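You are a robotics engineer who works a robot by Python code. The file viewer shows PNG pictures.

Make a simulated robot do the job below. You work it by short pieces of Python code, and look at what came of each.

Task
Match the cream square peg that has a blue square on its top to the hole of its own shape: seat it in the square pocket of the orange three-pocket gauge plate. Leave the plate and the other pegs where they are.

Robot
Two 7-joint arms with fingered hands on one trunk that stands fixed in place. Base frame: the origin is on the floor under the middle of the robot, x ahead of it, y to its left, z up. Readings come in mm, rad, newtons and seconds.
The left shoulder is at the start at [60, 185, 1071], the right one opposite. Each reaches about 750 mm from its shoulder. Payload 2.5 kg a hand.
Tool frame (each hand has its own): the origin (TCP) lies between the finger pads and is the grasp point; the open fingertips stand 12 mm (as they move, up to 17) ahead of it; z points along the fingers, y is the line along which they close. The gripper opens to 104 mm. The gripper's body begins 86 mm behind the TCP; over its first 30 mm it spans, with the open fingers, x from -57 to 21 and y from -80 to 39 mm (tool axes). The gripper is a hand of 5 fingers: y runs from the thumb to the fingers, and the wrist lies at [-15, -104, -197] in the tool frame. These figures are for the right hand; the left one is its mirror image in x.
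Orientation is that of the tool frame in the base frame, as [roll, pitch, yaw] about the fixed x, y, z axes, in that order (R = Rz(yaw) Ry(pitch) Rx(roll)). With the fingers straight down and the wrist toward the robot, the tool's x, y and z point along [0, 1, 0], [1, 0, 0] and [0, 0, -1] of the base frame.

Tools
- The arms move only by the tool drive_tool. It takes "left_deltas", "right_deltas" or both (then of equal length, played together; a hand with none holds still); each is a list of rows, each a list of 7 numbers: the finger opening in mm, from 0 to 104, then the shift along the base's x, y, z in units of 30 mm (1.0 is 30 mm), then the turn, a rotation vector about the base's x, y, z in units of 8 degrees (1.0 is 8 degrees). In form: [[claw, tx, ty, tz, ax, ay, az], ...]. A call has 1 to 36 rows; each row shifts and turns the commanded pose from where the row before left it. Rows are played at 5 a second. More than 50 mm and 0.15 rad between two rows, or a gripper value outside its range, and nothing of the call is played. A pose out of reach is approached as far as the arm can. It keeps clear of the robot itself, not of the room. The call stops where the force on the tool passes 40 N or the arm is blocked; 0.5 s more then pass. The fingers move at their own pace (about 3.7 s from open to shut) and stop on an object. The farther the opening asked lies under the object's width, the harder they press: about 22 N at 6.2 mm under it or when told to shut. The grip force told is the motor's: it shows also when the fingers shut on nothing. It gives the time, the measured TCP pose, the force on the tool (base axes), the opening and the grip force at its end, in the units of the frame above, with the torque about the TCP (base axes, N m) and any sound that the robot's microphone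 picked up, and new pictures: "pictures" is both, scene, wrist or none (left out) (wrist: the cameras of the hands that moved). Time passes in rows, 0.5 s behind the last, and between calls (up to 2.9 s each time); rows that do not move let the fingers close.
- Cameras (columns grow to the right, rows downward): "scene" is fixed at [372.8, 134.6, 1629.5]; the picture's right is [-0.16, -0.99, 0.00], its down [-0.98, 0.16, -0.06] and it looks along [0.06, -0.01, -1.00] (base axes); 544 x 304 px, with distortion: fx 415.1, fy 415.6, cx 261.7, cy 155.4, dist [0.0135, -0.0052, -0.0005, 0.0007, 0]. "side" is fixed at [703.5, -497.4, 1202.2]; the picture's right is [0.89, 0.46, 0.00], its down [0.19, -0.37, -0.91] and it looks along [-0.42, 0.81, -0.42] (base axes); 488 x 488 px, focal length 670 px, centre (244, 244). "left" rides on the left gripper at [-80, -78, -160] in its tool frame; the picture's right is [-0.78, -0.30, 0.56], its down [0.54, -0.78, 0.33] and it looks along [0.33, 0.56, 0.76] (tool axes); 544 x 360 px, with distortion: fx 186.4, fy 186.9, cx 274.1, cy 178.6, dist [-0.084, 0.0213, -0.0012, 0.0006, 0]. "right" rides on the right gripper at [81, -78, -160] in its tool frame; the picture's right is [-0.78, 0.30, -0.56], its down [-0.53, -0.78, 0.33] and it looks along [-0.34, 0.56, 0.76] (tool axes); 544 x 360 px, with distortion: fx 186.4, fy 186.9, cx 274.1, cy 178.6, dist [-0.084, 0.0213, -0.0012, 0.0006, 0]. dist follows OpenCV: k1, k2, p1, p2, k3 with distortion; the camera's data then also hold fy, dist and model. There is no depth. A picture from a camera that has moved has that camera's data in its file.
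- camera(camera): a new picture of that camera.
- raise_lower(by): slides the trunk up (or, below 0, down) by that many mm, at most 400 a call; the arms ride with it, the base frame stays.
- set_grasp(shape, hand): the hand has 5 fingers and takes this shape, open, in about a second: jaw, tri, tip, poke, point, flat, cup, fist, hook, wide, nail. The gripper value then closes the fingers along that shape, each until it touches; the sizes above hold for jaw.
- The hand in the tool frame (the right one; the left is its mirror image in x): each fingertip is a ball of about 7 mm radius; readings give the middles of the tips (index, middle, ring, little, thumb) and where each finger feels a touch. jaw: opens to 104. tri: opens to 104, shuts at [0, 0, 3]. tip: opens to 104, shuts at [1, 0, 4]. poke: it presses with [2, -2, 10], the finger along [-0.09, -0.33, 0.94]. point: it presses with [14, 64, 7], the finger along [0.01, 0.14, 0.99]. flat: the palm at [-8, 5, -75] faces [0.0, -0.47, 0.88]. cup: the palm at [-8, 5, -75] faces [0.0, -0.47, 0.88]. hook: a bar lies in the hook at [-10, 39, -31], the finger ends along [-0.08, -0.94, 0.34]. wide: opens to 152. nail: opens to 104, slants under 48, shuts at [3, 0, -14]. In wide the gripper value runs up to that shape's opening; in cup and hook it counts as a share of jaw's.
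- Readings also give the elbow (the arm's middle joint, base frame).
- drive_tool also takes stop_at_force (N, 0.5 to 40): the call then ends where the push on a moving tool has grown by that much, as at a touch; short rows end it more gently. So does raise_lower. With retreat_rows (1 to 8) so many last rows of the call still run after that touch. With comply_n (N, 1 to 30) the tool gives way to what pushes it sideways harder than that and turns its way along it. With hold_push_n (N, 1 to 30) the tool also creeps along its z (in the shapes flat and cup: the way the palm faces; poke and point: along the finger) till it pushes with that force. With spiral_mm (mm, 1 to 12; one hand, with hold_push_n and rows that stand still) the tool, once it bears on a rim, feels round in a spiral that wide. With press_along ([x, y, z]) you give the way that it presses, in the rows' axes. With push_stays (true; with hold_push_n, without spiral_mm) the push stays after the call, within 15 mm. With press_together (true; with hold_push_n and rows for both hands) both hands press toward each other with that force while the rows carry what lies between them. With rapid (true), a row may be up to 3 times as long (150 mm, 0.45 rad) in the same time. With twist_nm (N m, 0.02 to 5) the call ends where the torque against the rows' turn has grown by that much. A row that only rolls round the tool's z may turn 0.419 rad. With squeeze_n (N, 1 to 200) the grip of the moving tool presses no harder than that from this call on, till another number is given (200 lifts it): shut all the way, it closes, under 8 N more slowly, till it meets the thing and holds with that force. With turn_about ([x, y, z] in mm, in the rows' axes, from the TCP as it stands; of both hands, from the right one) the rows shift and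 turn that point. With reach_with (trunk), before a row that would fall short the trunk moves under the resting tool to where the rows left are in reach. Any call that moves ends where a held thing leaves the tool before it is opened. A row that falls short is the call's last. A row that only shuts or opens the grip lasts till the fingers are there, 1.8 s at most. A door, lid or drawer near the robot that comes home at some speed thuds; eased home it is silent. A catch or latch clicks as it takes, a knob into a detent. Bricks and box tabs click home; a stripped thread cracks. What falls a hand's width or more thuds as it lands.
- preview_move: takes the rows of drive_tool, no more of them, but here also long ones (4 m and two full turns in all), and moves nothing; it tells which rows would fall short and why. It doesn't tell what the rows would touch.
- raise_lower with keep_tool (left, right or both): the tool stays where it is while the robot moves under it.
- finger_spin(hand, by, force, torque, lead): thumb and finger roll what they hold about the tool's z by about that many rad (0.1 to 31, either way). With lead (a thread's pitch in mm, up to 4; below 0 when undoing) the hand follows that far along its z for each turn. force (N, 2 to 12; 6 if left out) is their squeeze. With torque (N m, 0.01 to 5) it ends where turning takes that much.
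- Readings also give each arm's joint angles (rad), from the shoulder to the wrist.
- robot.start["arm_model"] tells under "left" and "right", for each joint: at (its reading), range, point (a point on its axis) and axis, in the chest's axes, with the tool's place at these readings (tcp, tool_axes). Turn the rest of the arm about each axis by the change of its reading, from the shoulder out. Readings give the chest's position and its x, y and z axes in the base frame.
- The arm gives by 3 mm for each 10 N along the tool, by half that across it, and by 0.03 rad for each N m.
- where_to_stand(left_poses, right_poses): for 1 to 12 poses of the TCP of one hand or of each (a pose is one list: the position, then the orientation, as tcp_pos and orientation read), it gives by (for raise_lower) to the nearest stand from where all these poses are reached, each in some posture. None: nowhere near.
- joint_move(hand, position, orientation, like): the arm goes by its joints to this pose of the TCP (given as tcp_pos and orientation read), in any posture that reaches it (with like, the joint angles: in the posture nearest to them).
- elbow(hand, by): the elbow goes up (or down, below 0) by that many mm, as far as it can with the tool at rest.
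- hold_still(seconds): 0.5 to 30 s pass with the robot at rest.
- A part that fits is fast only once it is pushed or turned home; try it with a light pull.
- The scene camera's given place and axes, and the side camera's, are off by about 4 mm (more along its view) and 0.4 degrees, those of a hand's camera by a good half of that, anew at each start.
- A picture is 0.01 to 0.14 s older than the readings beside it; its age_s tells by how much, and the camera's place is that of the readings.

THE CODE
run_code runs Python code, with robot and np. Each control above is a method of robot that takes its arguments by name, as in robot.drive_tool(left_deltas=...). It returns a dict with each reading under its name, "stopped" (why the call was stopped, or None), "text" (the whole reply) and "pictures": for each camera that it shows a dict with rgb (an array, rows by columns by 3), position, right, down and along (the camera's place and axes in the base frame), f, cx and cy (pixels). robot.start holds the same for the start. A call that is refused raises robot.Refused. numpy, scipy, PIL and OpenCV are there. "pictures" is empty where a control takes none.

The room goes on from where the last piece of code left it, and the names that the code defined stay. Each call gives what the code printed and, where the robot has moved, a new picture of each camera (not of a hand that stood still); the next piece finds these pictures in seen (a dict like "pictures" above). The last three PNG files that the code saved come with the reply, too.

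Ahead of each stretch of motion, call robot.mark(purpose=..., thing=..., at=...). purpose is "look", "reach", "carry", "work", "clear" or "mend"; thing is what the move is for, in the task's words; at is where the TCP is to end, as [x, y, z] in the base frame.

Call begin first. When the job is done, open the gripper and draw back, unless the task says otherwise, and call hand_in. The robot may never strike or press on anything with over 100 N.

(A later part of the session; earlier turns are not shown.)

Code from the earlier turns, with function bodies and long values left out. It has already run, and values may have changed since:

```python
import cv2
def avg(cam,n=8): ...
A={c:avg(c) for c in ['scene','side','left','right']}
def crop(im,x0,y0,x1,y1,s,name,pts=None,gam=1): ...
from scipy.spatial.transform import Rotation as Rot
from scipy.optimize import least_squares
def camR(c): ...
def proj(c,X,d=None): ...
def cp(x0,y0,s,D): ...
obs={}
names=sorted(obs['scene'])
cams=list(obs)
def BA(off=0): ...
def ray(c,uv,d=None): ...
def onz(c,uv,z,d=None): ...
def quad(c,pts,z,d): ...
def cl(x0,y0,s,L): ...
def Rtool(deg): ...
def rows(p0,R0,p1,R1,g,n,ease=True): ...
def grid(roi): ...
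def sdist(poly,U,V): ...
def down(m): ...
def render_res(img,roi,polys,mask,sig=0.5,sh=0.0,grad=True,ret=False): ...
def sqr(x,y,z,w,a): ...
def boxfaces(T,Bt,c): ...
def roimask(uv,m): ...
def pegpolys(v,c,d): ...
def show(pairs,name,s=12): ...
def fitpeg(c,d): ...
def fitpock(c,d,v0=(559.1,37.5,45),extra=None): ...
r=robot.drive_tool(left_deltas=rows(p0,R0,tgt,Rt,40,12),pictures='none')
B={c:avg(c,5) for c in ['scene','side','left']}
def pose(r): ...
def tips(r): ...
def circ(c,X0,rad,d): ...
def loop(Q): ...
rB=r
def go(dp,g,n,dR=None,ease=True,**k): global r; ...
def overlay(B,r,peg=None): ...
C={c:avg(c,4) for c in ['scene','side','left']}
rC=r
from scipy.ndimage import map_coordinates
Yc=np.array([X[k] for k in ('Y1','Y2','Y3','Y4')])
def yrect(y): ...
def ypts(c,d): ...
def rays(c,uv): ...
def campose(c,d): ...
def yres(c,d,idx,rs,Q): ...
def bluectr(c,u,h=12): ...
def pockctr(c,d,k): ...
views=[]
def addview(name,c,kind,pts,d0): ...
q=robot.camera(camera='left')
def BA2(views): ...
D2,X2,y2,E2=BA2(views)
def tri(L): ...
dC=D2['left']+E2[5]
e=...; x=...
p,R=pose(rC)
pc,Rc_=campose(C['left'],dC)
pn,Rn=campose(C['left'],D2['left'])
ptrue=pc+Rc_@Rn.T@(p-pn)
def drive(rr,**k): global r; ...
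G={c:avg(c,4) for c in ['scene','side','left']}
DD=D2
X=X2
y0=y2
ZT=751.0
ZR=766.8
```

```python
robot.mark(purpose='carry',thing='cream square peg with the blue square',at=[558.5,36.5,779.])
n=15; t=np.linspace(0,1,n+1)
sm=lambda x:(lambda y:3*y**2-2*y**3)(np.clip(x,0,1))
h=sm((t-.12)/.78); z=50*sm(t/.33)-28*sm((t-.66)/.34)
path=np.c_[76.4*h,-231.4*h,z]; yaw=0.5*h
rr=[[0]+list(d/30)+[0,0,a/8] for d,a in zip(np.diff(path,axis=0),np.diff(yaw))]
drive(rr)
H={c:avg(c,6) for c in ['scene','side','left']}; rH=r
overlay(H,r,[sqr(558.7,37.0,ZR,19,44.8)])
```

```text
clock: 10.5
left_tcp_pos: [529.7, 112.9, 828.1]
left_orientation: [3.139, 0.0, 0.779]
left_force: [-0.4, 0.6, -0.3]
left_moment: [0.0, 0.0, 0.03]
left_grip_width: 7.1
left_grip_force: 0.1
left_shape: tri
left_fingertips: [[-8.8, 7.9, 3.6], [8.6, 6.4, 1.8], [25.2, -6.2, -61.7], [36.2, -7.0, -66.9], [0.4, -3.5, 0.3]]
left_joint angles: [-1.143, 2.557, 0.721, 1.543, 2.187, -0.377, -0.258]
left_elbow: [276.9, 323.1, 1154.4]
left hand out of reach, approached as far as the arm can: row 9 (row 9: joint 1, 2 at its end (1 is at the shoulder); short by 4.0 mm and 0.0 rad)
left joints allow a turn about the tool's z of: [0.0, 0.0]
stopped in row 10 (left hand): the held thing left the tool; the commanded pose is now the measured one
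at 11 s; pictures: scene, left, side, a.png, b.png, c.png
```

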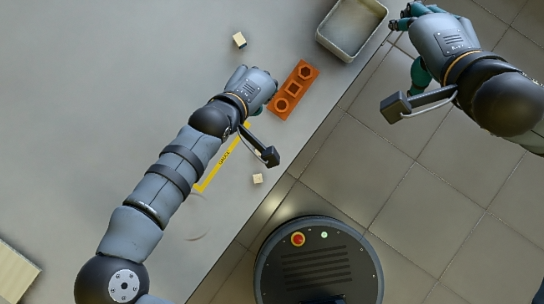

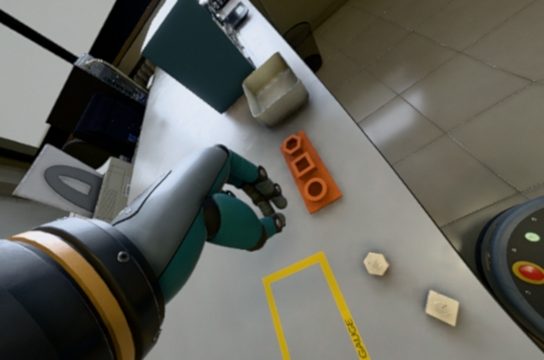

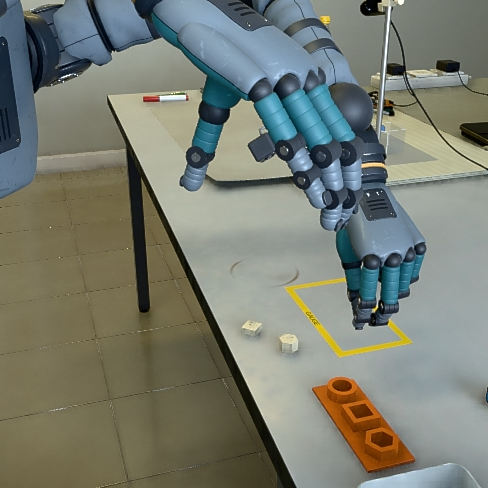

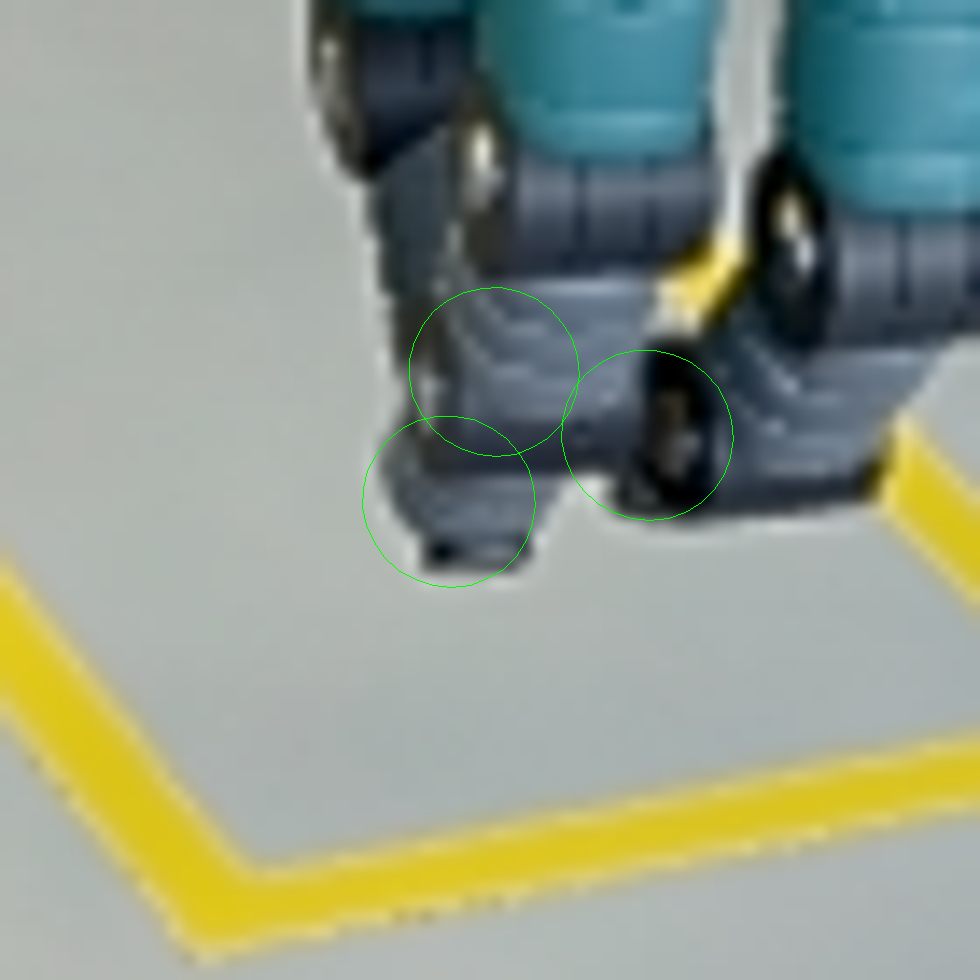

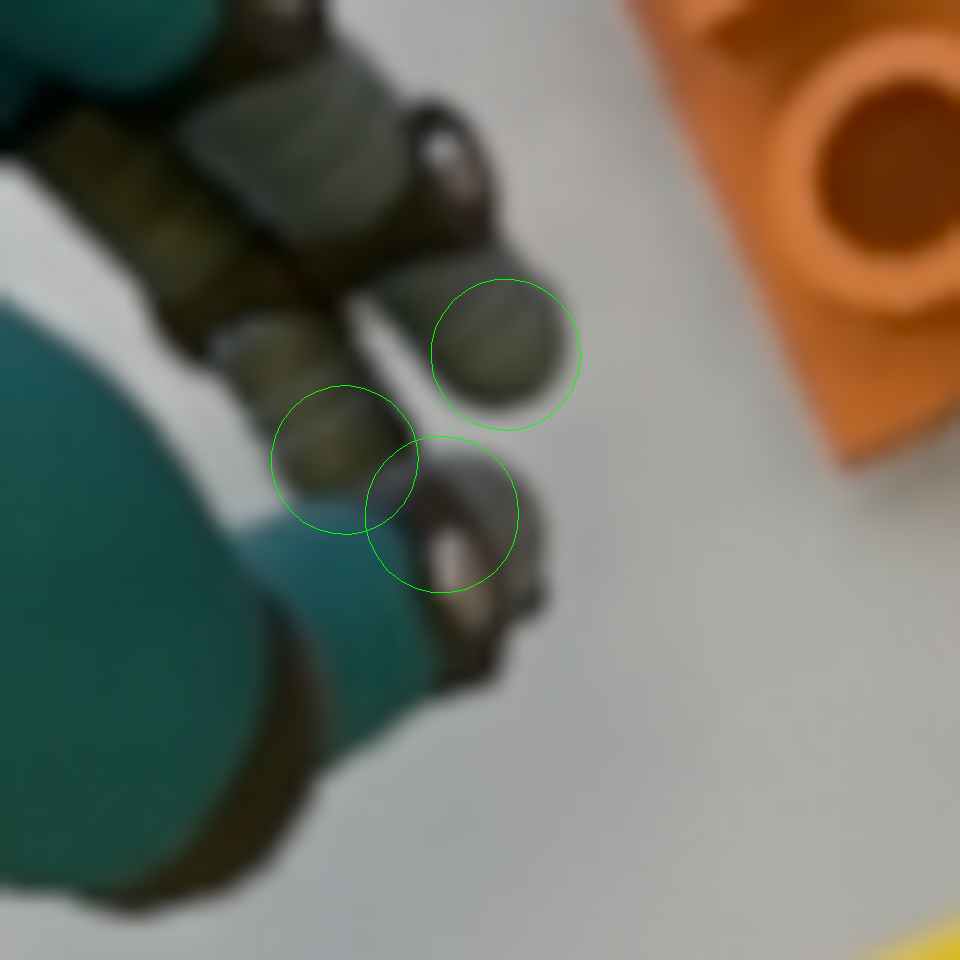

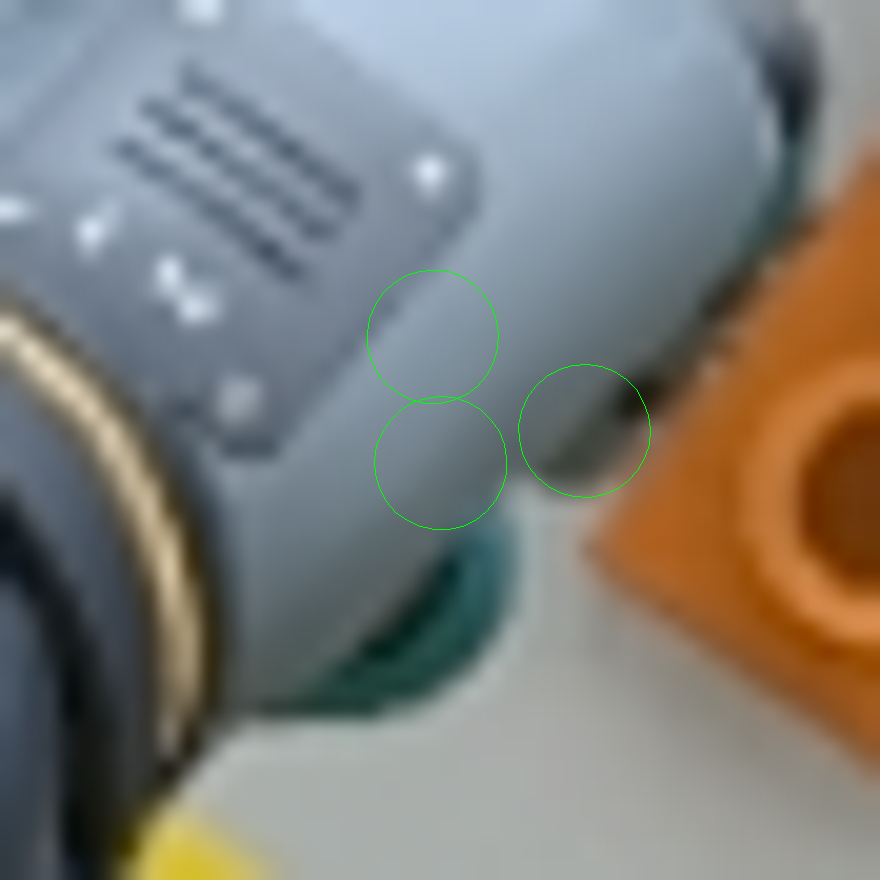

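```python
H={c:avg(c,6) for c in ['scene','side','left','right']}
pk=onz(H['scene'],(240,39),ZT+18,DD['scene']); print(pk)
for c in H: print(c,proj(H[c],pk,DD[c]))
crop(H['scene']['rgb'],222,22,258,58,25,'a.png')
u=proj(H['right'],pk,DD['right'])[0].astype(int)
crop(H['right']['rgb'],u[0]-20,u[1]-20,u[0]+20,u[1]+20,22,'b.png'); print(u-20)
crop(H['right']['rgb'],0,0,544,360,2,'c.png')
```

```text
[679.987 131.162 769.   ]
scene [[240.  39.]]
side [[500.594 390.856]]
left [[225.111 205.373]]
right [[151.785 121.78 ]]
[131 101]
at 11 s; pictures: a.png, b.png, c.png
```

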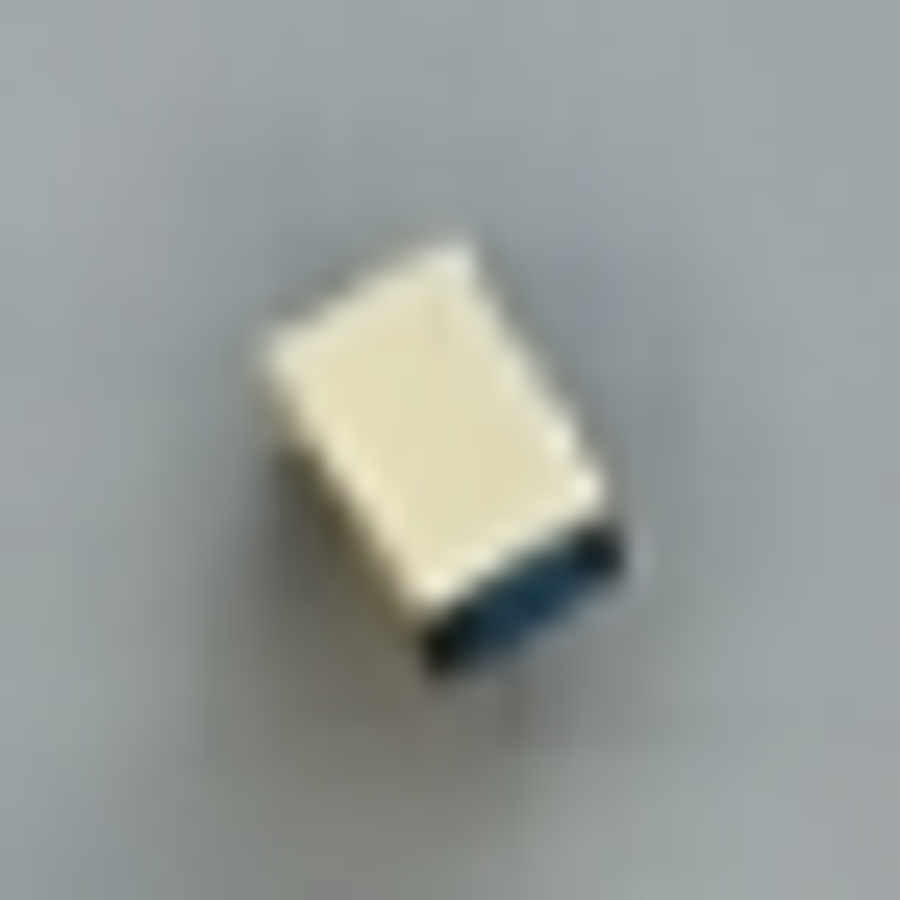

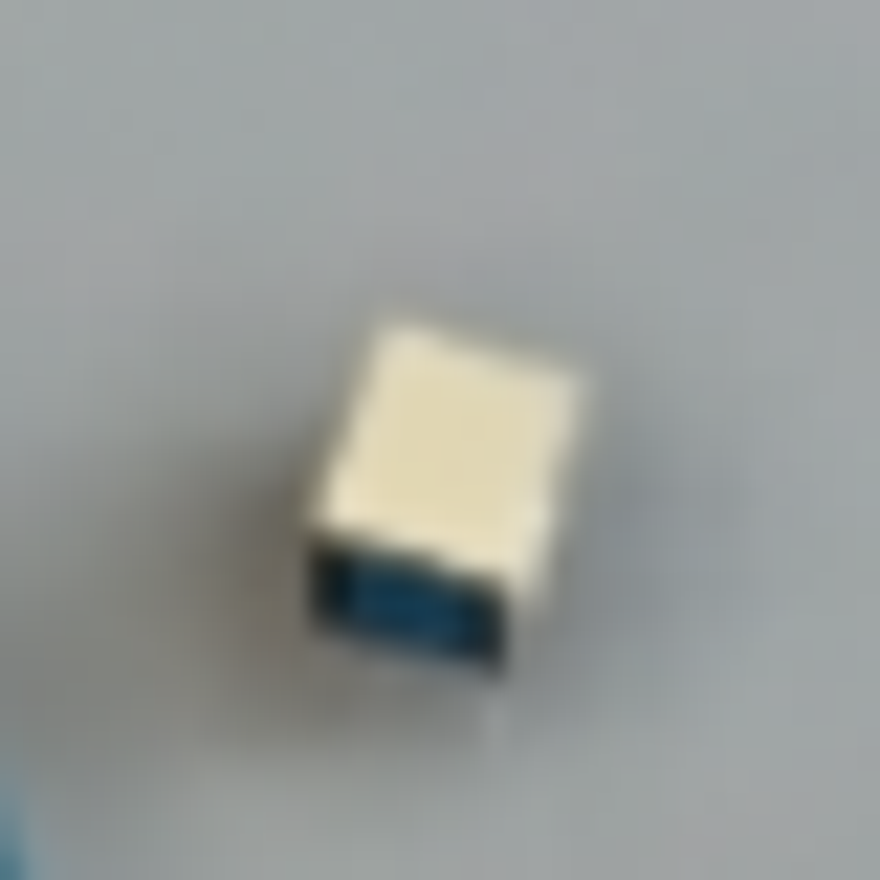

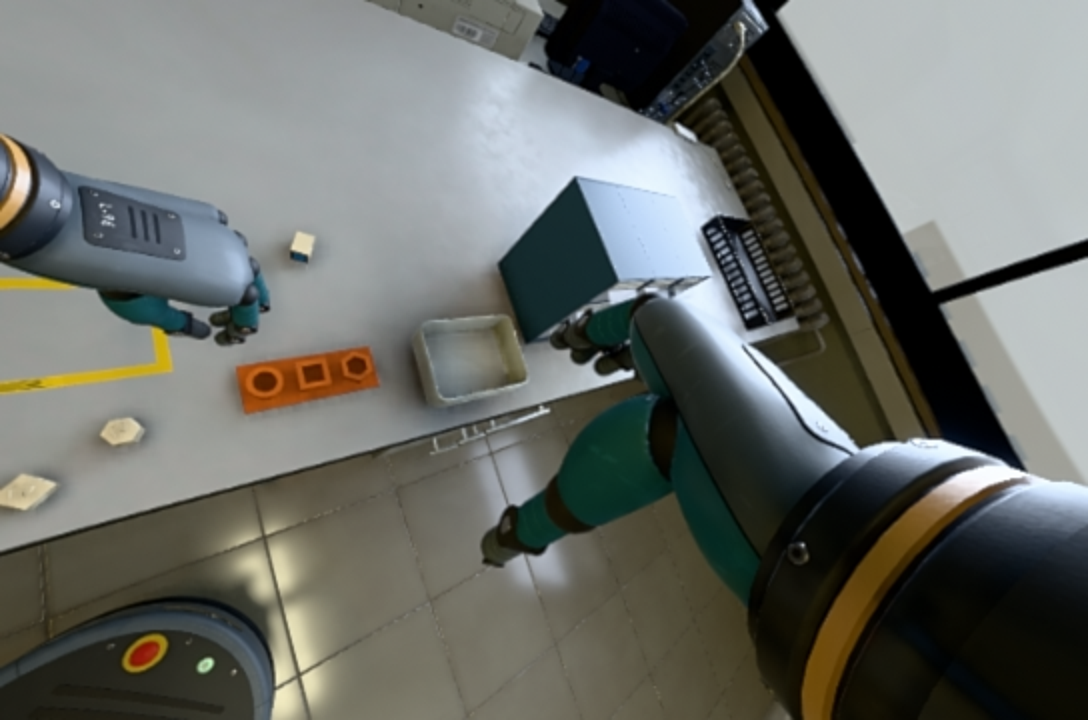

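```python
PW,PH=18.5,27.0
def pegbox(c0,Rp):  # centre, rotation (z = toward blue end)
    T=c0+Rp.apply(sqr(0,0,PH/2,PW,0)); Bt=c0+Rp.apply(sqr(0,0,-PH/2,PW,0)); return T,Bt
def allfaces(T,Bt,cpos):
    ctr=(T.mean(0)+Bt.mean(0))/2
    F=[T,Bt]+[np.array([T[i],T[(i+1)%4],Bt[(i+1)%4],Bt[i]]) for i in range(4)]
    return [f for f in F if (f.mean(0)-ctr)@(cpos-f.mean(0))>0]
def lying(v): return np.array([v[0],v[1],ZT+PW/2]),Rot.from_euler('yz',[90,v[2]],degrees=True)
def fitly(c,d,v0=(681,133,202)):
    v0=np.array([*v0,.4,.3]); T,Bt=pegbox(*lying(v0)); roi,mask=roimask(proj(c,np.r_[T,Bt],d),3)
    pp=lambda v:[proj(c,f,d) for f in allfaces(*pegbox(*lying(v)),c['position'])]
    s=least_squares(lambda v:render_res(c['rgb'],roi,pp(v),mask,v[3],v[4])/8,v0,diff_step=1e-4,loss='soft_l1',max_nfev=50); v=s.x
    print(v,np.sqrt(np.mean(s.fun**2))*8); return render_res(c['rgb'],roi,pp(v),mask,v[3],v[4],ret=True)
show([fitly(H[c],DD[c]) for c in ('scene','right')],'a.png',16)
for c in ('side','scene','right'): fitpock(H[c],DD[c],(558.6,37,45))
AM=robot.start['arm_model']['left']
q_at=np.array(AM['at']); LIM=np.array(AM['range']); JP=np.array(AM['point']); JA=np.array(AM['axis']); JA/=np.linalg.norm(JA,axis=1)[:,None]
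def fk(q,dz=0,full=False):
    R=np.array(rH['chest axes']).T; t=np.array(rH['chest position'])+[0,0,dz]; pts=[]
    for i in range(7):
        pts.append(R@JP[i]+t)
        Ri=Rot.from_rotvec(JA[i]*(q[i]-q_at[i])).as_matrix(); t=t+R@(JP[i]-Ri@JP[i]); R=R@Ri
    p=R@np.array(AM['tcp'])+t; Rt=Rot.from_matrix(R@np.array(AM['tool_axes']).T)
    return (p,Rt,np.array(pts)) if full else (p,Rt)
qn=np.array(rH['left_joint angles']); print(fk(qn)[0],fk(qn)[1].as_euler('xyz'),rH['chest position'])
def ik(p,R,q0,dz=0,wc=0.0,wq=0.3):
    mid=LIM.mean(1); hr=(LIM[:,1]-LIM[:,0])/2
    def f(q):
        a,b=fk(q,dz); return np.r_[a-p,300*(b*R.inv()).as_rotvec(),wq*(q-q0),wc*((q-mid)/hr)**3]
    s=least_squares(f,np.clip(q0,LIM[:,0]+.011,LIM[:,1]-.011),bounds=(LIM[:,0]+.01,LIM[:,1]-.01),max_nfev=150); return s.x,np.linalg.norm(s.fun[:6])
def Rtilt(head,th): return Rtool(head)*Rot.from_euler('y',th,degrees=True)
print(Rtilt(-68,45).as_matrix())
rng=np.random.default_rng(0)
for nm,p,R in [('pick',[675,130,760],Rtilt(-68,45)),('pocket-45',[559,37,779],Rtool(-45)),('pocket45 tilt',[559,37,779],Rtilt(45,-45)),('set',[560,170,772],Rtilt(0,-45))]:
    print(nm); got=[]
    for i in range(10):
        q,e=ik(np.array(p,float),R,rng.uniform(LIM[:,0],LIM[:,1]),wc=3,wq=0)
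        if e<1 and not any(np.abs(q-g).max()<.3 for g in got): got.append(q); print('  ',q,fk(q,full=True)[2][3])
```

```text
[680.996 133.245 201.502   0.433   0.648] 10.943113592642662
[679.935 133.475 202.497   0.61    0.574] 8.364866176319378
[558.688  36.847  44.46   18.99    0.002   0.032] 4.2712886410779785
[558.356  36.809  44.57   18.864   0.366   0.292] 3.6330289286100177
[557.23   36.551  45.07   18.566  -0.539   0.32 ] 3.351444409423429
[526.915 112.257 830.989] [ 3.136 -0.003  0.781] [4.8, 0.6, 1071.3]
[[ 0.656  0.375  0.656]
 [ 0.265 -0.927  0.265]
 [ 0.707  0.    -0.707]]
pick
   [ 0.989  0.395 -1.013  0.971  0.948 -0.529 -1.007] [280.438 272.622 939.494]
   [ 1.516 -0.391  2.24   0.968 -0.675 -0.746 -2.848] [ 315.609   95.834 1044.737]
   [ 1.     0.401 -1.04   0.97  -2.182  0.519  2.147] [281.318 273.84  941.802]
   [ 1.521  0.364 -2.252  0.97  -2.57   0.055 -2.732] [ 318.037  265.787 1045.787]
pocket-45
   [ 1.128  0.422 -1.166  1.249  1.163 -0.986 -0.065] [293.786 278.204 969.665]
   [ 0.884  0.241 -0.655  1.248 -2.314  1.246  2.888] [276.032 237.073 915.426]
   [ 1.855  0.205 -2.556  1.248 -0.456  0.252  2.626] [ 321.745  228.468 1129.918]
pocket45 tilt
   [ 0.45   0.207 -0.672  1.706 -0.206 -1.196  1.808] [190.968 227.867 837.885]
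   [ 1.468  0.427 -2.06   1.706 -2.852  1.147 -0.193] [ 311.823  280.136 1035.827]
set
   [ 1.491  0.843 -2.145  1.239  0.11   0.327  2.437] [ 251.739  374.748 1045.177]
   [ 1.461 -0.218  2.088  1.239 -0.692 -1.426 -1.107] [ 325.758  142.966 1031.88 ]
   [ 0.583  0.615 -0.389  1.24   1.395 -0.918  0.172] [200.292 334.015 893.901]
   [ 0.695  0.757 -0.704  1.239 -1.52   0.743 -2.955] [204.103 360.409 923.646]
at 11 s; pictures: a.png
```

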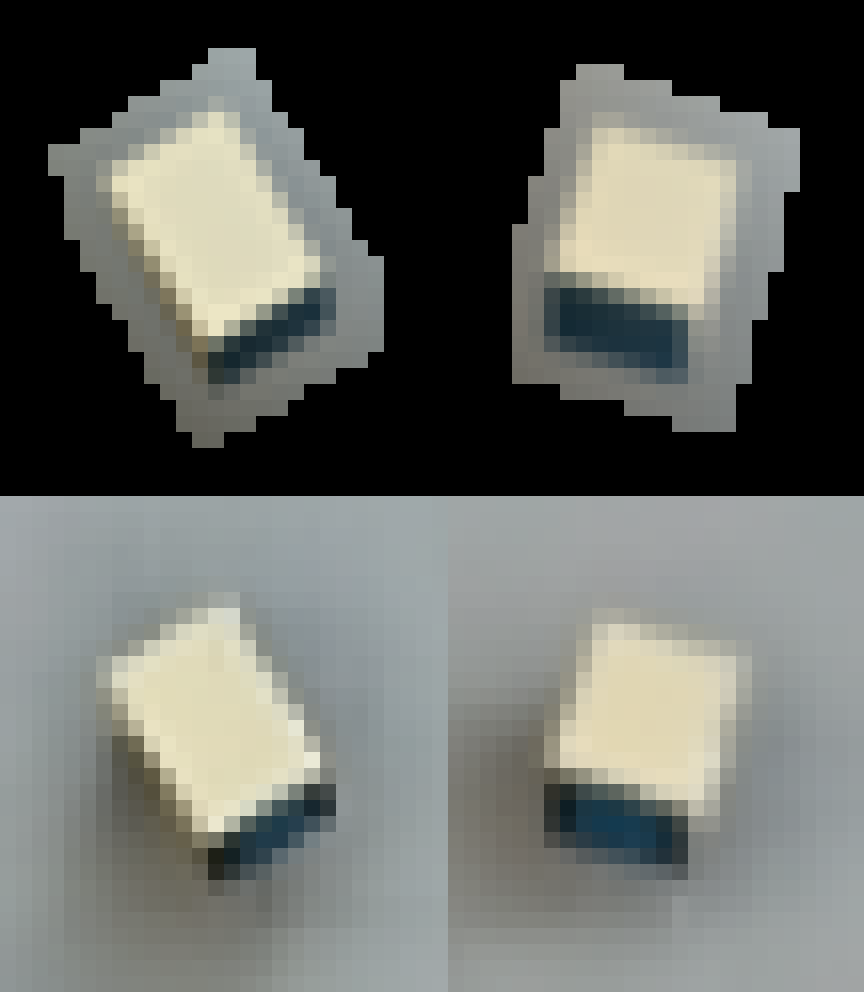

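```python
Rpick=Rtilt(-68,50)
hov=np.array([665,127,830.])
for seed in ([1.0,0.4,-1.0,1.0,0.95,-0.53,-1.0],[1.4,0.45,-1.5,1.0,1.6,-0.4,-1.2],[1.7,0.45,-2.0,1.0,2.0,-0.3,-1.2]):
    qh,e=ik(hov,Rpick,np.array(seed),wq=.3); print(qh,e)
    for t in np.linspace(0,1,9):
        p,R,J=fk(qn+(qh-qn)*t,full=True); print('  ',p.round(),'cam',(p+R.apply([-80,-78,-160])).round(),'elb',J[3].round(),'wr',J[5].round())
print(onz(A['side'],(376,178),ZT+10,DD['side']))
pH,RH=pose(rH)
print(robot.preview_move(left_deltas=rows(pH,RH,hov,Rpick,50,10))['text'])
print(robot.preview_move(left_deltas=rows(pH,RH,pH+[-10,20,60],RH,50,4))['text'])
```

```text
[ 0.995  0.491 -0.95   1.274  0.734 -0.689 -0.8  ] 0.0005184029626241932
   [527. 112. 831.] cam [414. 112. 990.] elb [ 279.  322. 1154.] wr [ 463.  197. 1028.]
   [562. 294. 893.] cam [ 424.  241. 1021.] elb [ 216.  379. 1178.] wr [ 447.  323. 1082.]
   [533. 444. 923.] cam [ 396.  351. 1026.] elb [ 150.  422. 1165.] wr [ 397.  428. 1099.]
   [484. 535. 897.] cam [357. 422. 993.] elb [ 100.  448. 1120.] wr [ 346.  494. 1069.]
   [458. 554. 832.] cam [336. 440. 931.] elb [  80.  454. 1055.] wr [ 324.  513. 1006.]
   [479. 506. 764.] cam [347. 406. 868.] elb [ 96. 440. 990.] wr [344. 483. 941.]
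   [538. 405. 731.] cam [387. 332. 831.] elb [144. 407. 942.] wr [397. 407. 905.]
   [610. 272. 754.] cam [435. 236. 833.] elb [210. 358. 927.] wr [458. 298. 915.]
   [665. 127. 830.] cam [474. 134. 872.] elb [273. 297. 947.] wr [495. 171. 968.]
[ 1.182  0.569 -1.298  1.274  0.789 -0.558 -0.566] 0.0017105234286184335
   [527. 112. 831.] cam [414. 112. 990.] elb [ 279.  322. 1154.] wr [ 463.  197. 1028.]
   [562. 302. 894.] cam [ 426.  244. 1021.] elb [ 215.  378. 1182.] wr [ 445.  327. 1083.]
   [528. 455. 922.] cam [ 396.  357. 1027.] elb [ 147.  420. 1172.] wr [ 392.  434. 1098.]
   [476. 543. 892.] cam [357. 425. 992.] elb [  98.  447. 1128.] wr [ 339.  500. 1064.]
   [453. 554. 822.] cam [338. 437. 928.] elb [  81.  454. 1064.] wr [320. 515. 997.]
   [479. 496. 755.] cam [353. 397. 866.] elb [ 101.  443. 1002.] wr [345. 478. 933.]
   [542. 389. 728.] cam [394. 318. 833.] elb [154. 414. 961.] wr [402. 398. 901.]
   [612. 259. 755.] cam [439. 224. 836.] elb [221. 369. 955.] wr [461. 289. 916.]
   [665. 127. 830.] cam [474. 134. 872.] elb [283. 313. 986.] wr [495. 171. 968.]
[ 1.329  0.586 -1.555  1.274  0.795 -0.464 -0.377] 0.002790384759026983
   [527. 112. 831.] cam [414. 112. 990.] elb [ 279.  322. 1154.] wr [ 463.  197. 1028.]
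   [561. 310. 895.] cam [ 427.  248. 1022.] elb [ 213.  378. 1184.] wr [ 443.  332. 1083.]
   [523. 466. 921.] cam [ 395.  363. 1027.] elb [ 144.  421. 1175.] wr [ 387.  441. 1097.]
   [468. 550. 885.] cam [355. 429. 988.] elb [  94.  447. 1129.] wr [ 332.  506. 1057.]
   [448. 552. 810.] cam [339. 436. 922.] elb [  80.  454. 1066.] wr [315. 515. 986.]
   [480. 484. 743.] cam [358. 387. 860.] elb [ 106.  443. 1006.] wr [346. 472. 922.]
   [545. 372. 722.] cam [399. 304. 831.] elb [162. 414. 971.] wr [405. 387. 895.]
   [614. 245. 754.] cam [441. 212. 838.] elb [231. 371. 974.] wr [462. 280. 915.]
   [665. 127. 830.] cam [474. 134. 872.] elb [ 290.  317. 1015.] wr [495. 171. 968.]
[358.438 744.582 761.   ]
left hand would fall short: row 2, 3, 4, 5, 6, 7, 8, 9, 10 (row 2: joint 1, 2 at its end (1 is at the shoulder); short by 13.0 mm and 0.087 rad; another posture of the arm reaches the last pose; with reach_with the robot looks for a place from which the rows are in reach)
left fingertips at the last pose, as now bent (base frame): [[666.0, 118.0, 821.0], [675.0, 124.0, 835.0], [637.0, 124.0, 886.0], [639.0, 126.0, 898.0], [664.0, 136.0, 829.0]]
every row is in reach
left fingertips at the last pose, as now bent (base frame): [[520.0, 121.0, 885.0], [531.0, 135.0, 886.0], [532.0, 156.0, 946.0], [540.0, 165.0, 952.0], [514.0, 139.0, 886.0]]
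at 11 s; pictures: scene, side
```

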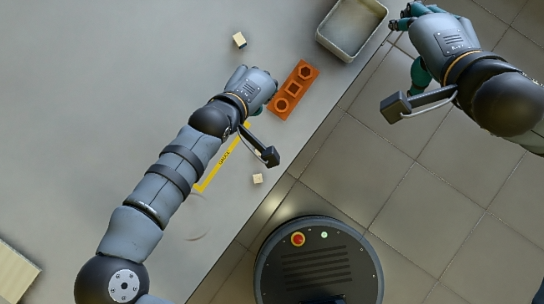

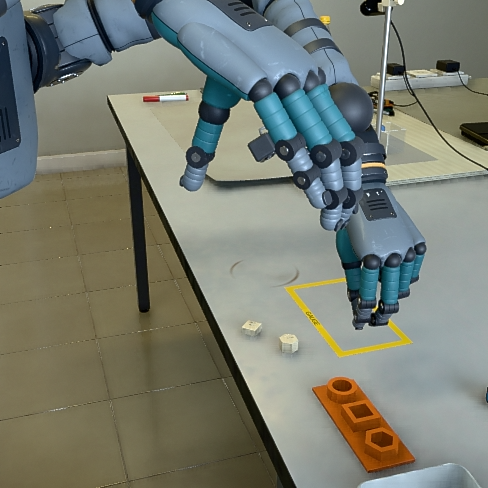

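```python
hov=np.array([640,135,860.])
qh,e=ik(hov,Rpick,np.array([1.1,0.5,-1.2,1.3,0.8,-0.55,-0.6]),wq=.3); print(qh,e)
ts=np.linspace(0,1,11)
def legs(qv): return [fk(a+(b-a)*t,full=True) for a,b in ((qn,qv),(qv,qh)) for t in ts]
def f(qv):
    L=legs(qv); Pp=np.array([l[0] for l in L]); d=np.diff(Pp,axis=0)
    ang=np.array([(b[1]*a[1].inv()).magnitude() for a,b in zip(L,L[1:])])
    return np.r_[d.ravel(),200*ang,3*np.clip(860-Pp[3:,2],0,None),10*(qv-(qn+qh)/2)]
s=least_squares(f,(qn+qh)/2,bounds=(LIM[:,0]+.25,LIM[:,1]-.25)); qv=s.x; print(qv)
for p,R,J in legs(qv): print('  ',p.round(),'cam',(p+R.apply([-80,-78,-160])).round(),'elb',J[3].round(),'wr',J[5].round())
pv,Rv=fk(qv); print(pv,Rv.as_euler('xyz'))
```

```text
[ 1.14   0.662 -1.177  1.478  0.761 -0.7   -0.557] 0.00021239879417899303
[-0.113  1.247  0.357  2.263  1.359 -0.802 -0.507]
   [527. 112. 831.] cam [414. 112. 990.] elb [ 279.  322. 1154.] wr [ 463.  197. 1028.]
   [525. 161. 854.] cam [ 403.  152. 1007.] elb [ 252.  352. 1165.] wr [ 449.  236. 1051.]
   [516. 202. 875.] cam [ 388.  187. 1021.] elb [ 222.  378. 1170.] wr [ 431.  269. 1070.]
   [504. 234. 891.] cam [ 368.  216. 1030.] elb [ 191.  402. 1167.] wr [ 409.  297. 1083.]
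   [491. 259. 904.] cam [ 348.  238. 1035.] elb [ 161.  421. 1157.] wr [ 386.  319. 1092.]
   [477. 274. 913.] cam [ 327.  255. 1036.] elb [ 132.  436. 1140.] wr [ 363.  334. 1095.]
   [465. 282. 920.] cam [ 307.  265. 1034.] elb [ 108.  447. 1117.] wr [ 341.  343. 1096.]
   [456. 281. 927.] cam [ 290.  269. 1029.] elb [  89.  453. 1090.] wr [ 321.  347. 1093.]
   [450. 273. 935.] cam [ 276.  267. 1024.] elb [  76.  454. 1058.] wr [ 305.  344. 1089.]
   [446. 260. 945.] cam [ 265.  260. 1018.] elb [  70.  451. 1025.] wr [ 291.  337. 1086.]
   [445. 241. 960.] cam [ 258.  249. 1014.] elb [ 71. 443. 991.] wr [ 279.  326. 1084.]
   [445. 241. 960.] cam [ 258.  249. 1014.] elb [ 71. 443. 991.] wr [ 279.  326. 1084.]
   [465. 250. 946.] cam [ 278.  252. 1001.] elb [ 82. 436. 975.] wr [ 296.  332. 1067.]
   [486. 252. 929.] cam [299. 250. 986.] elb [ 97. 429. 961.] wr [ 316.  332. 1050.]
   [506. 246. 912.] cam [320. 244. 970.] elb [114. 420. 950.] wr [ 337.  326. 1034.]
   [527. 235. 896.] cam [341. 233. 955.] elb [135. 411. 943.] wr [ 358.  314. 1020.]
   [546. 218. 881.] cam [361. 218. 942.] elb [157. 400. 939.] wr [ 380.  297. 1009.]
   [566. 199. 869.] cam [380. 201. 929.] elb [180. 389. 939.] wr [ 401.  276. 1000.]
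   [584. 179. 860.] cam [398. 183. 919.] elb [204. 376. 944.] wr [421. 252. 995.]
   [602. 161. 855.] cam [415. 166. 911.] elb [227. 363. 954.] wr [439. 227. 993.]
   [621. 145. 855.] cam [432. 152. 904.] elb [249. 350. 967.] wr [455. 202. 994.]
   [640. 135. 860.] cam [449. 142. 902.] elb [268. 336. 985.] wr [470. 179. 998.]
[444.826 241.332 960.335] [ 2.712 -0.553  0.78 ]
at 11 s; pictures: none, as the robot has not moved
```

```python
def pr(r): print('\n'.join(l for l in r['text'].split('\n') if not l.startswith(('right','chest a','trunk'))))
robot.mark(purpose='mend',thing='cream square peg with the blue square',at=list(map(float,hov)))
r=robot.set_grasp(shape='tip',hand='left'); pr(r); rS=r
S={c:avg(c,2) for c in ['side','right','left','scene']}
crop(S['side']['rgb'],300,200,460,380,6,'a.png',[circ(S['side'],t_,6.5,DD['side']) for t_ in tips(r)])
r=robot.joint_move(hand='left',position=list(map(float,pv)),orientation=list(map(float,Rv.as_euler('xyz'))),like=list(map(float,qv))); pr(r)
```

```text
clock: 11.5
left_tcp_pos: [529.7, 113.1, 828.0]
left_orientation: [3.139, 0.0, 0.779]
left_force: [-0.2, 0.2, -0.4]
left_moment: [0.01, 0.0, -0.01]
left_grip_width: 96.5
left_grip_force: 0.0
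left_shape: tip
left_fingertips: [[-2.1, 56.7, 2.6], [9.5, -5.4, -42.9], [25.4, -6.5, -55.9], [35.5, -7.9, -61.6], [-0.5, -57.0, 1.3]]
left_joint angles: [-1.143, 2.557, 0.721, 1.543, 2.187, -0.377, -0.26]
left_elbow: [276.9, 323.1, 1154.4]
chest position: [4.7, 0.6, 1071.3]
clock: 17.3
left_tcp_pos: [444.8, 240.1, 961.5]
left_orientation: [2.712, -0.556, 0.781]
left_force: [-0.3, 0.3, 0.5]
left_moment: [-0.01, 0.01, -0.02]
left_grip_width: 94.8
left_grip_force: 0.1
left_shape: tip
left_fingertips: [[0.4, 54.9, 2.5], [8.8, -3.6, -46.2], [25.4, -6.5, -55.9], [35.5, -7.9, -61.6], [0.3, -59.2, 2.4]]
left_joint angles: [-0.103, 1.237, 0.358, 2.278, 1.342, -0.82, -0.494]
left_elbow: [69.9, 441.2, 988.1]
chest position: [3.2, 0.6, 1070.8]
at 17 s; pictures: scene, left, side, a.png
```

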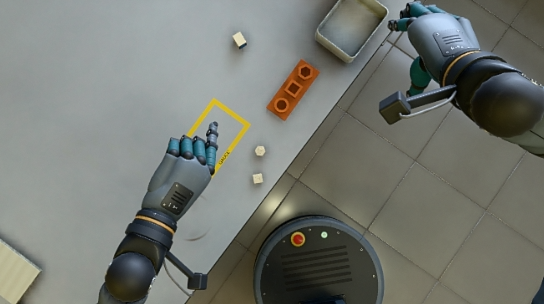

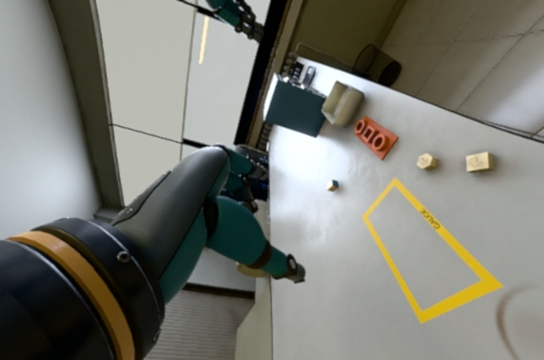

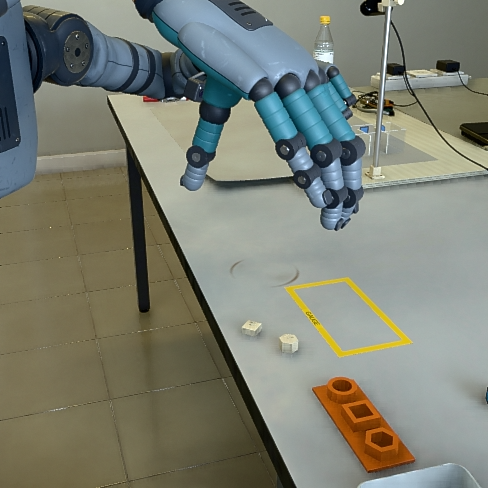

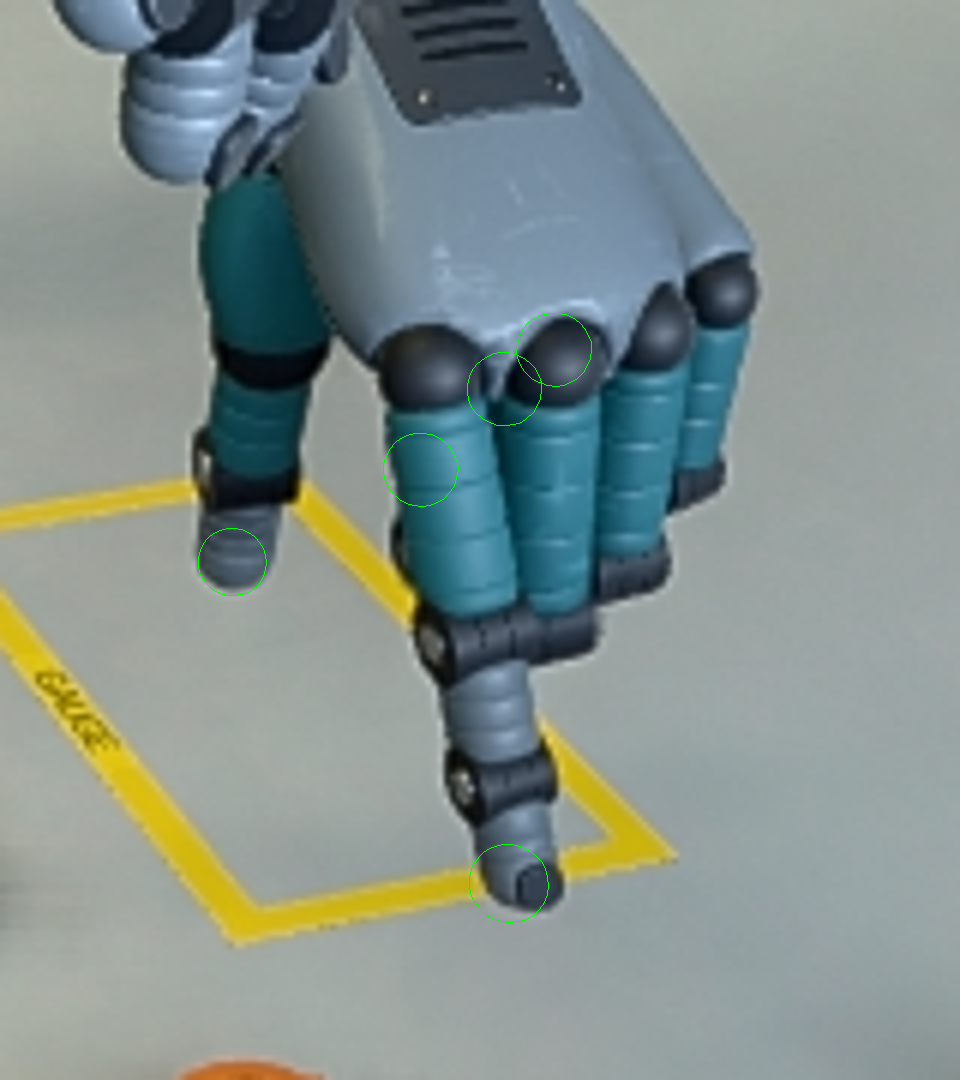

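```python
V={c:avg(c,4) for c in ['left']}; rV=r
r=robot.joint_move(hand='left',position=list(map(float,hov)),orientation=list(map(float,Rpick.as_euler('xyz'))),like=list(map(float,qh))); pr(r)
K={c:avg(c,4) for c in ['left','right','scene','side']}; rK=r
crop(S['right']['rgb'],20,80,170,200,7,'a.png')
crop(K['left']['rgb'],200,60,440,260,5,'b.png')
```

```text
clock: 23.5
left_tcp_pos: [639.9, 134.4, 860.6]
left_orientation: [3.137, -0.871, 0.39]
left_force: [0.3, 0.9, -0.8]
left_moment: [-0.01, 0.02, 0.0]
left_grip_width: 94.8
left_grip_force: 0.0
left_shape: tip
left_fingertips: [[0.4, 54.9, 2.5], [8.8, -3.6, -46.2], [25.4, -6.5, -55.9], [35.5, -7.9, -61.6], [0.3, -59.2, 2.4]]
left_joint angles: [1.129, 0.665, -1.155, 1.499, 0.75, -0.721, -0.553]
left_elbow: [264.8, 339.0, 984.5]
chest position: [5.5, -1.0, 1072.1]
at 28 s; pictures: scene, left, side, a.png, b.png
```

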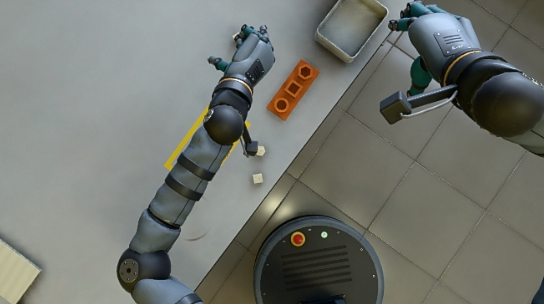

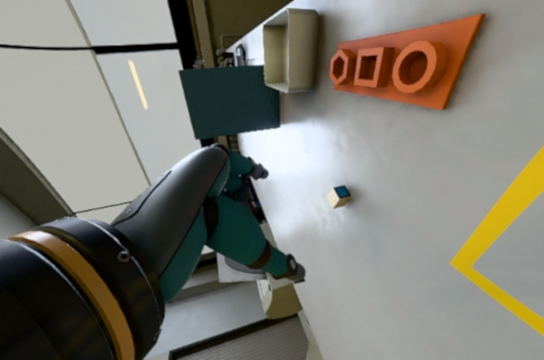

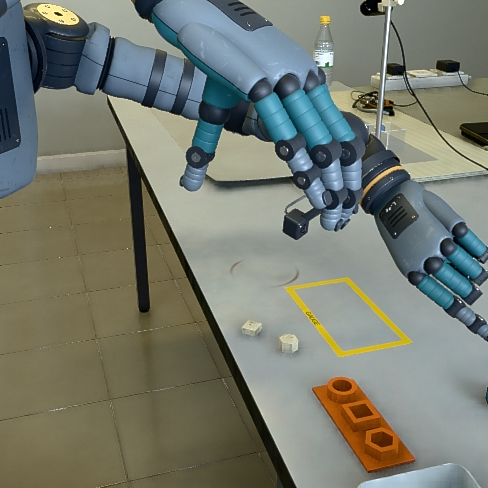

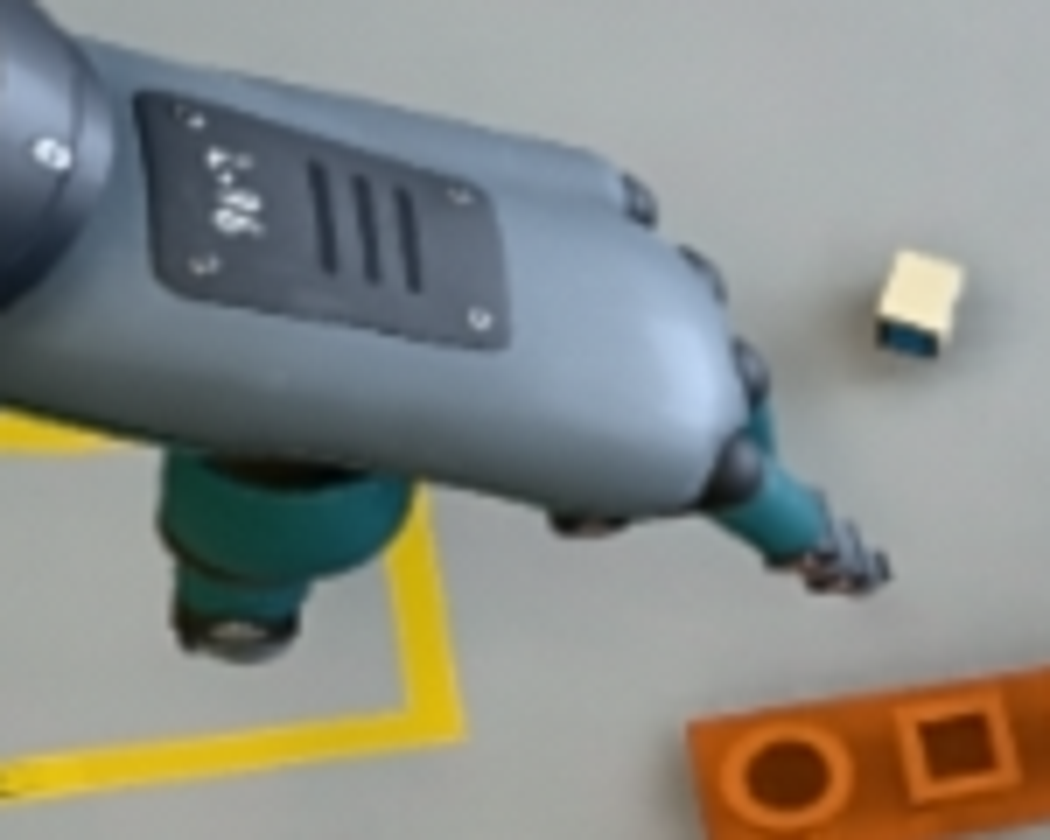

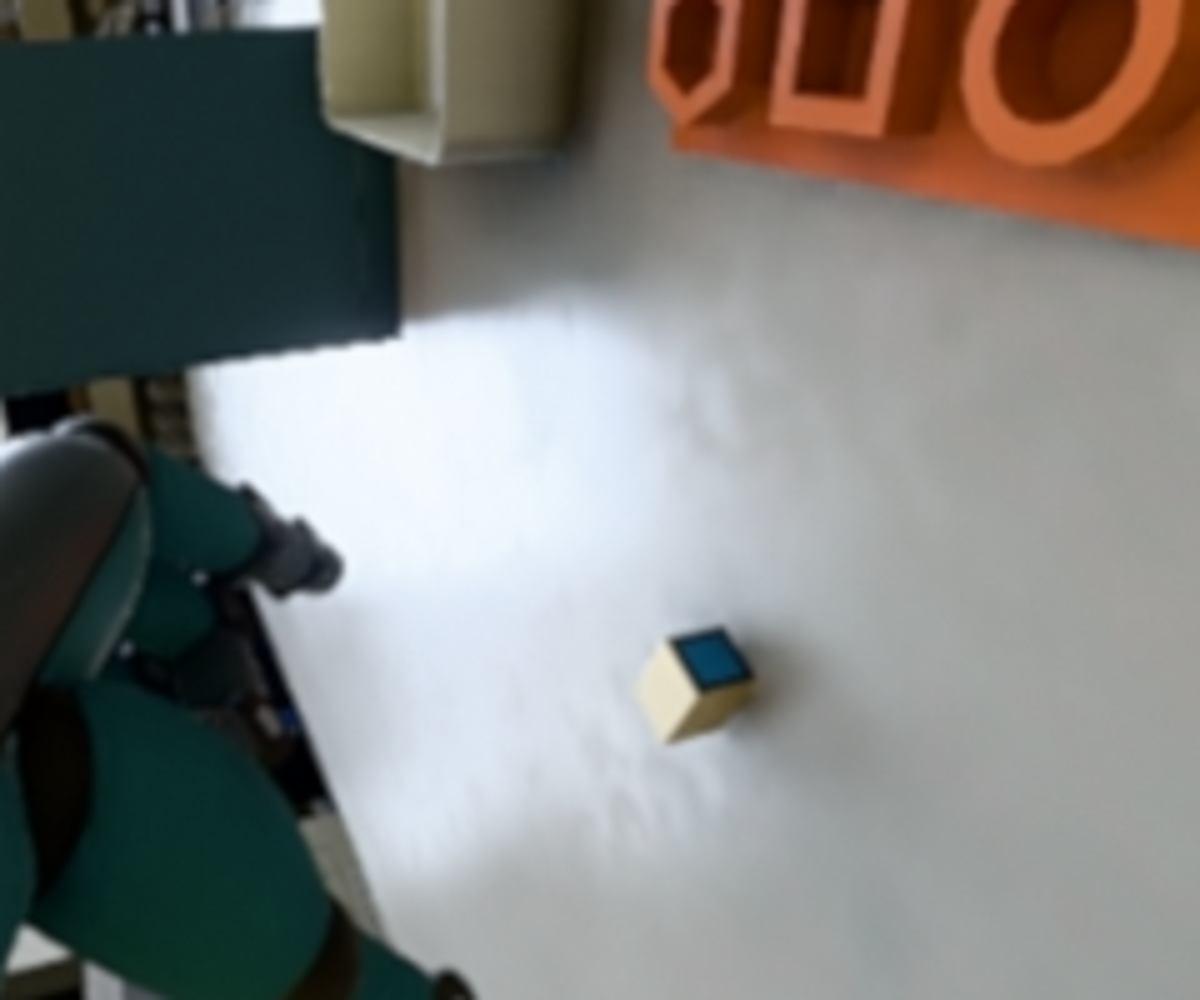

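```python
robot.mark(purpose='mend',thing='cream square peg with the blue square',at=[672.8,129.5,762.9])
rr=rows(hov,Rpick,[672.8,129.5,773],Rpick,36,10)
print(robot.preview_move(left_deltas=rr)['text'])
drive(rr)
M={c:avg(c,4) for c in ['left','right','scene','side']}; rM=r
def ov(Bv,r,peg,cs,idx=(0,4)):
    T=tips(r); p,R=pose(r)
    for (c,h,s),nm in zip(cs,['a.png','b.png','c.png']):
        u=proj(Bv[c],p-[0,0,6],DD[c])[0].astype(int); Hh,Ww=Bv[c]['rgb'].shape[:2]
        u=np.clip(u,h,[Ww-h,Hh-h]); print(c,'crop',u-h,s)
        L=[circ(Bv[c],T[i],6.5,DD[c]) for i in idx]+[proj(Bv[c],loop(q),DD[c]) for q in peg]
        crop(Bv[c]['rgb'],u[0]-h,u[1]-h,u[0]+h,u[1]+h,s,nm,L,gam=.8)
ov(M,r,pegbox(*lying([680.8,133.2,202])),[('left',40,12),('scene',24,20),('right',24,20)])
```

```text
every row is in reach
left fingertips at the last pose, as now bent (base frame): [[696.0, 79.0, 771.0], [643.0, 122.0, 809.0], [646.0, 126.0, 827.0], [647.0, 128.0, 840.0], [652.0, 185.0, 772.0]]
clock: 32.0
left_tcp_pos: [672.6, 130.2, 773.7]
left_orientation: [3.134, -0.869, 0.392]
left_force: [-0.2, -0.1, 0.9]
left_moment: [-0.01, 0.01, -0.05]
left_grip_width: 37.2
left_grip_force: 0.0
left_shape: tip
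left_fingertips: [[0.1, 24.2, 3.5], [8.8, -3.6, -46.2], [25.4, -6.5, -55.9], [35.5, -7.9, -61.6], [0.3, -26.6, 2.6]]
left_joint angles: [1.044, 0.492, -1.211, 1.124, 0.757, -0.45, -0.679]
left_elbow: [278.4, 295.7, 953.8]
left joints allow a turn about the tool's z of: [1.047, -0.873]
left crop [241 174] 12
scene crop [217  18] 20
right crop [126 100] 20
at 32 s; pictures: scene, left, side, a.png, b.png, c.png
```

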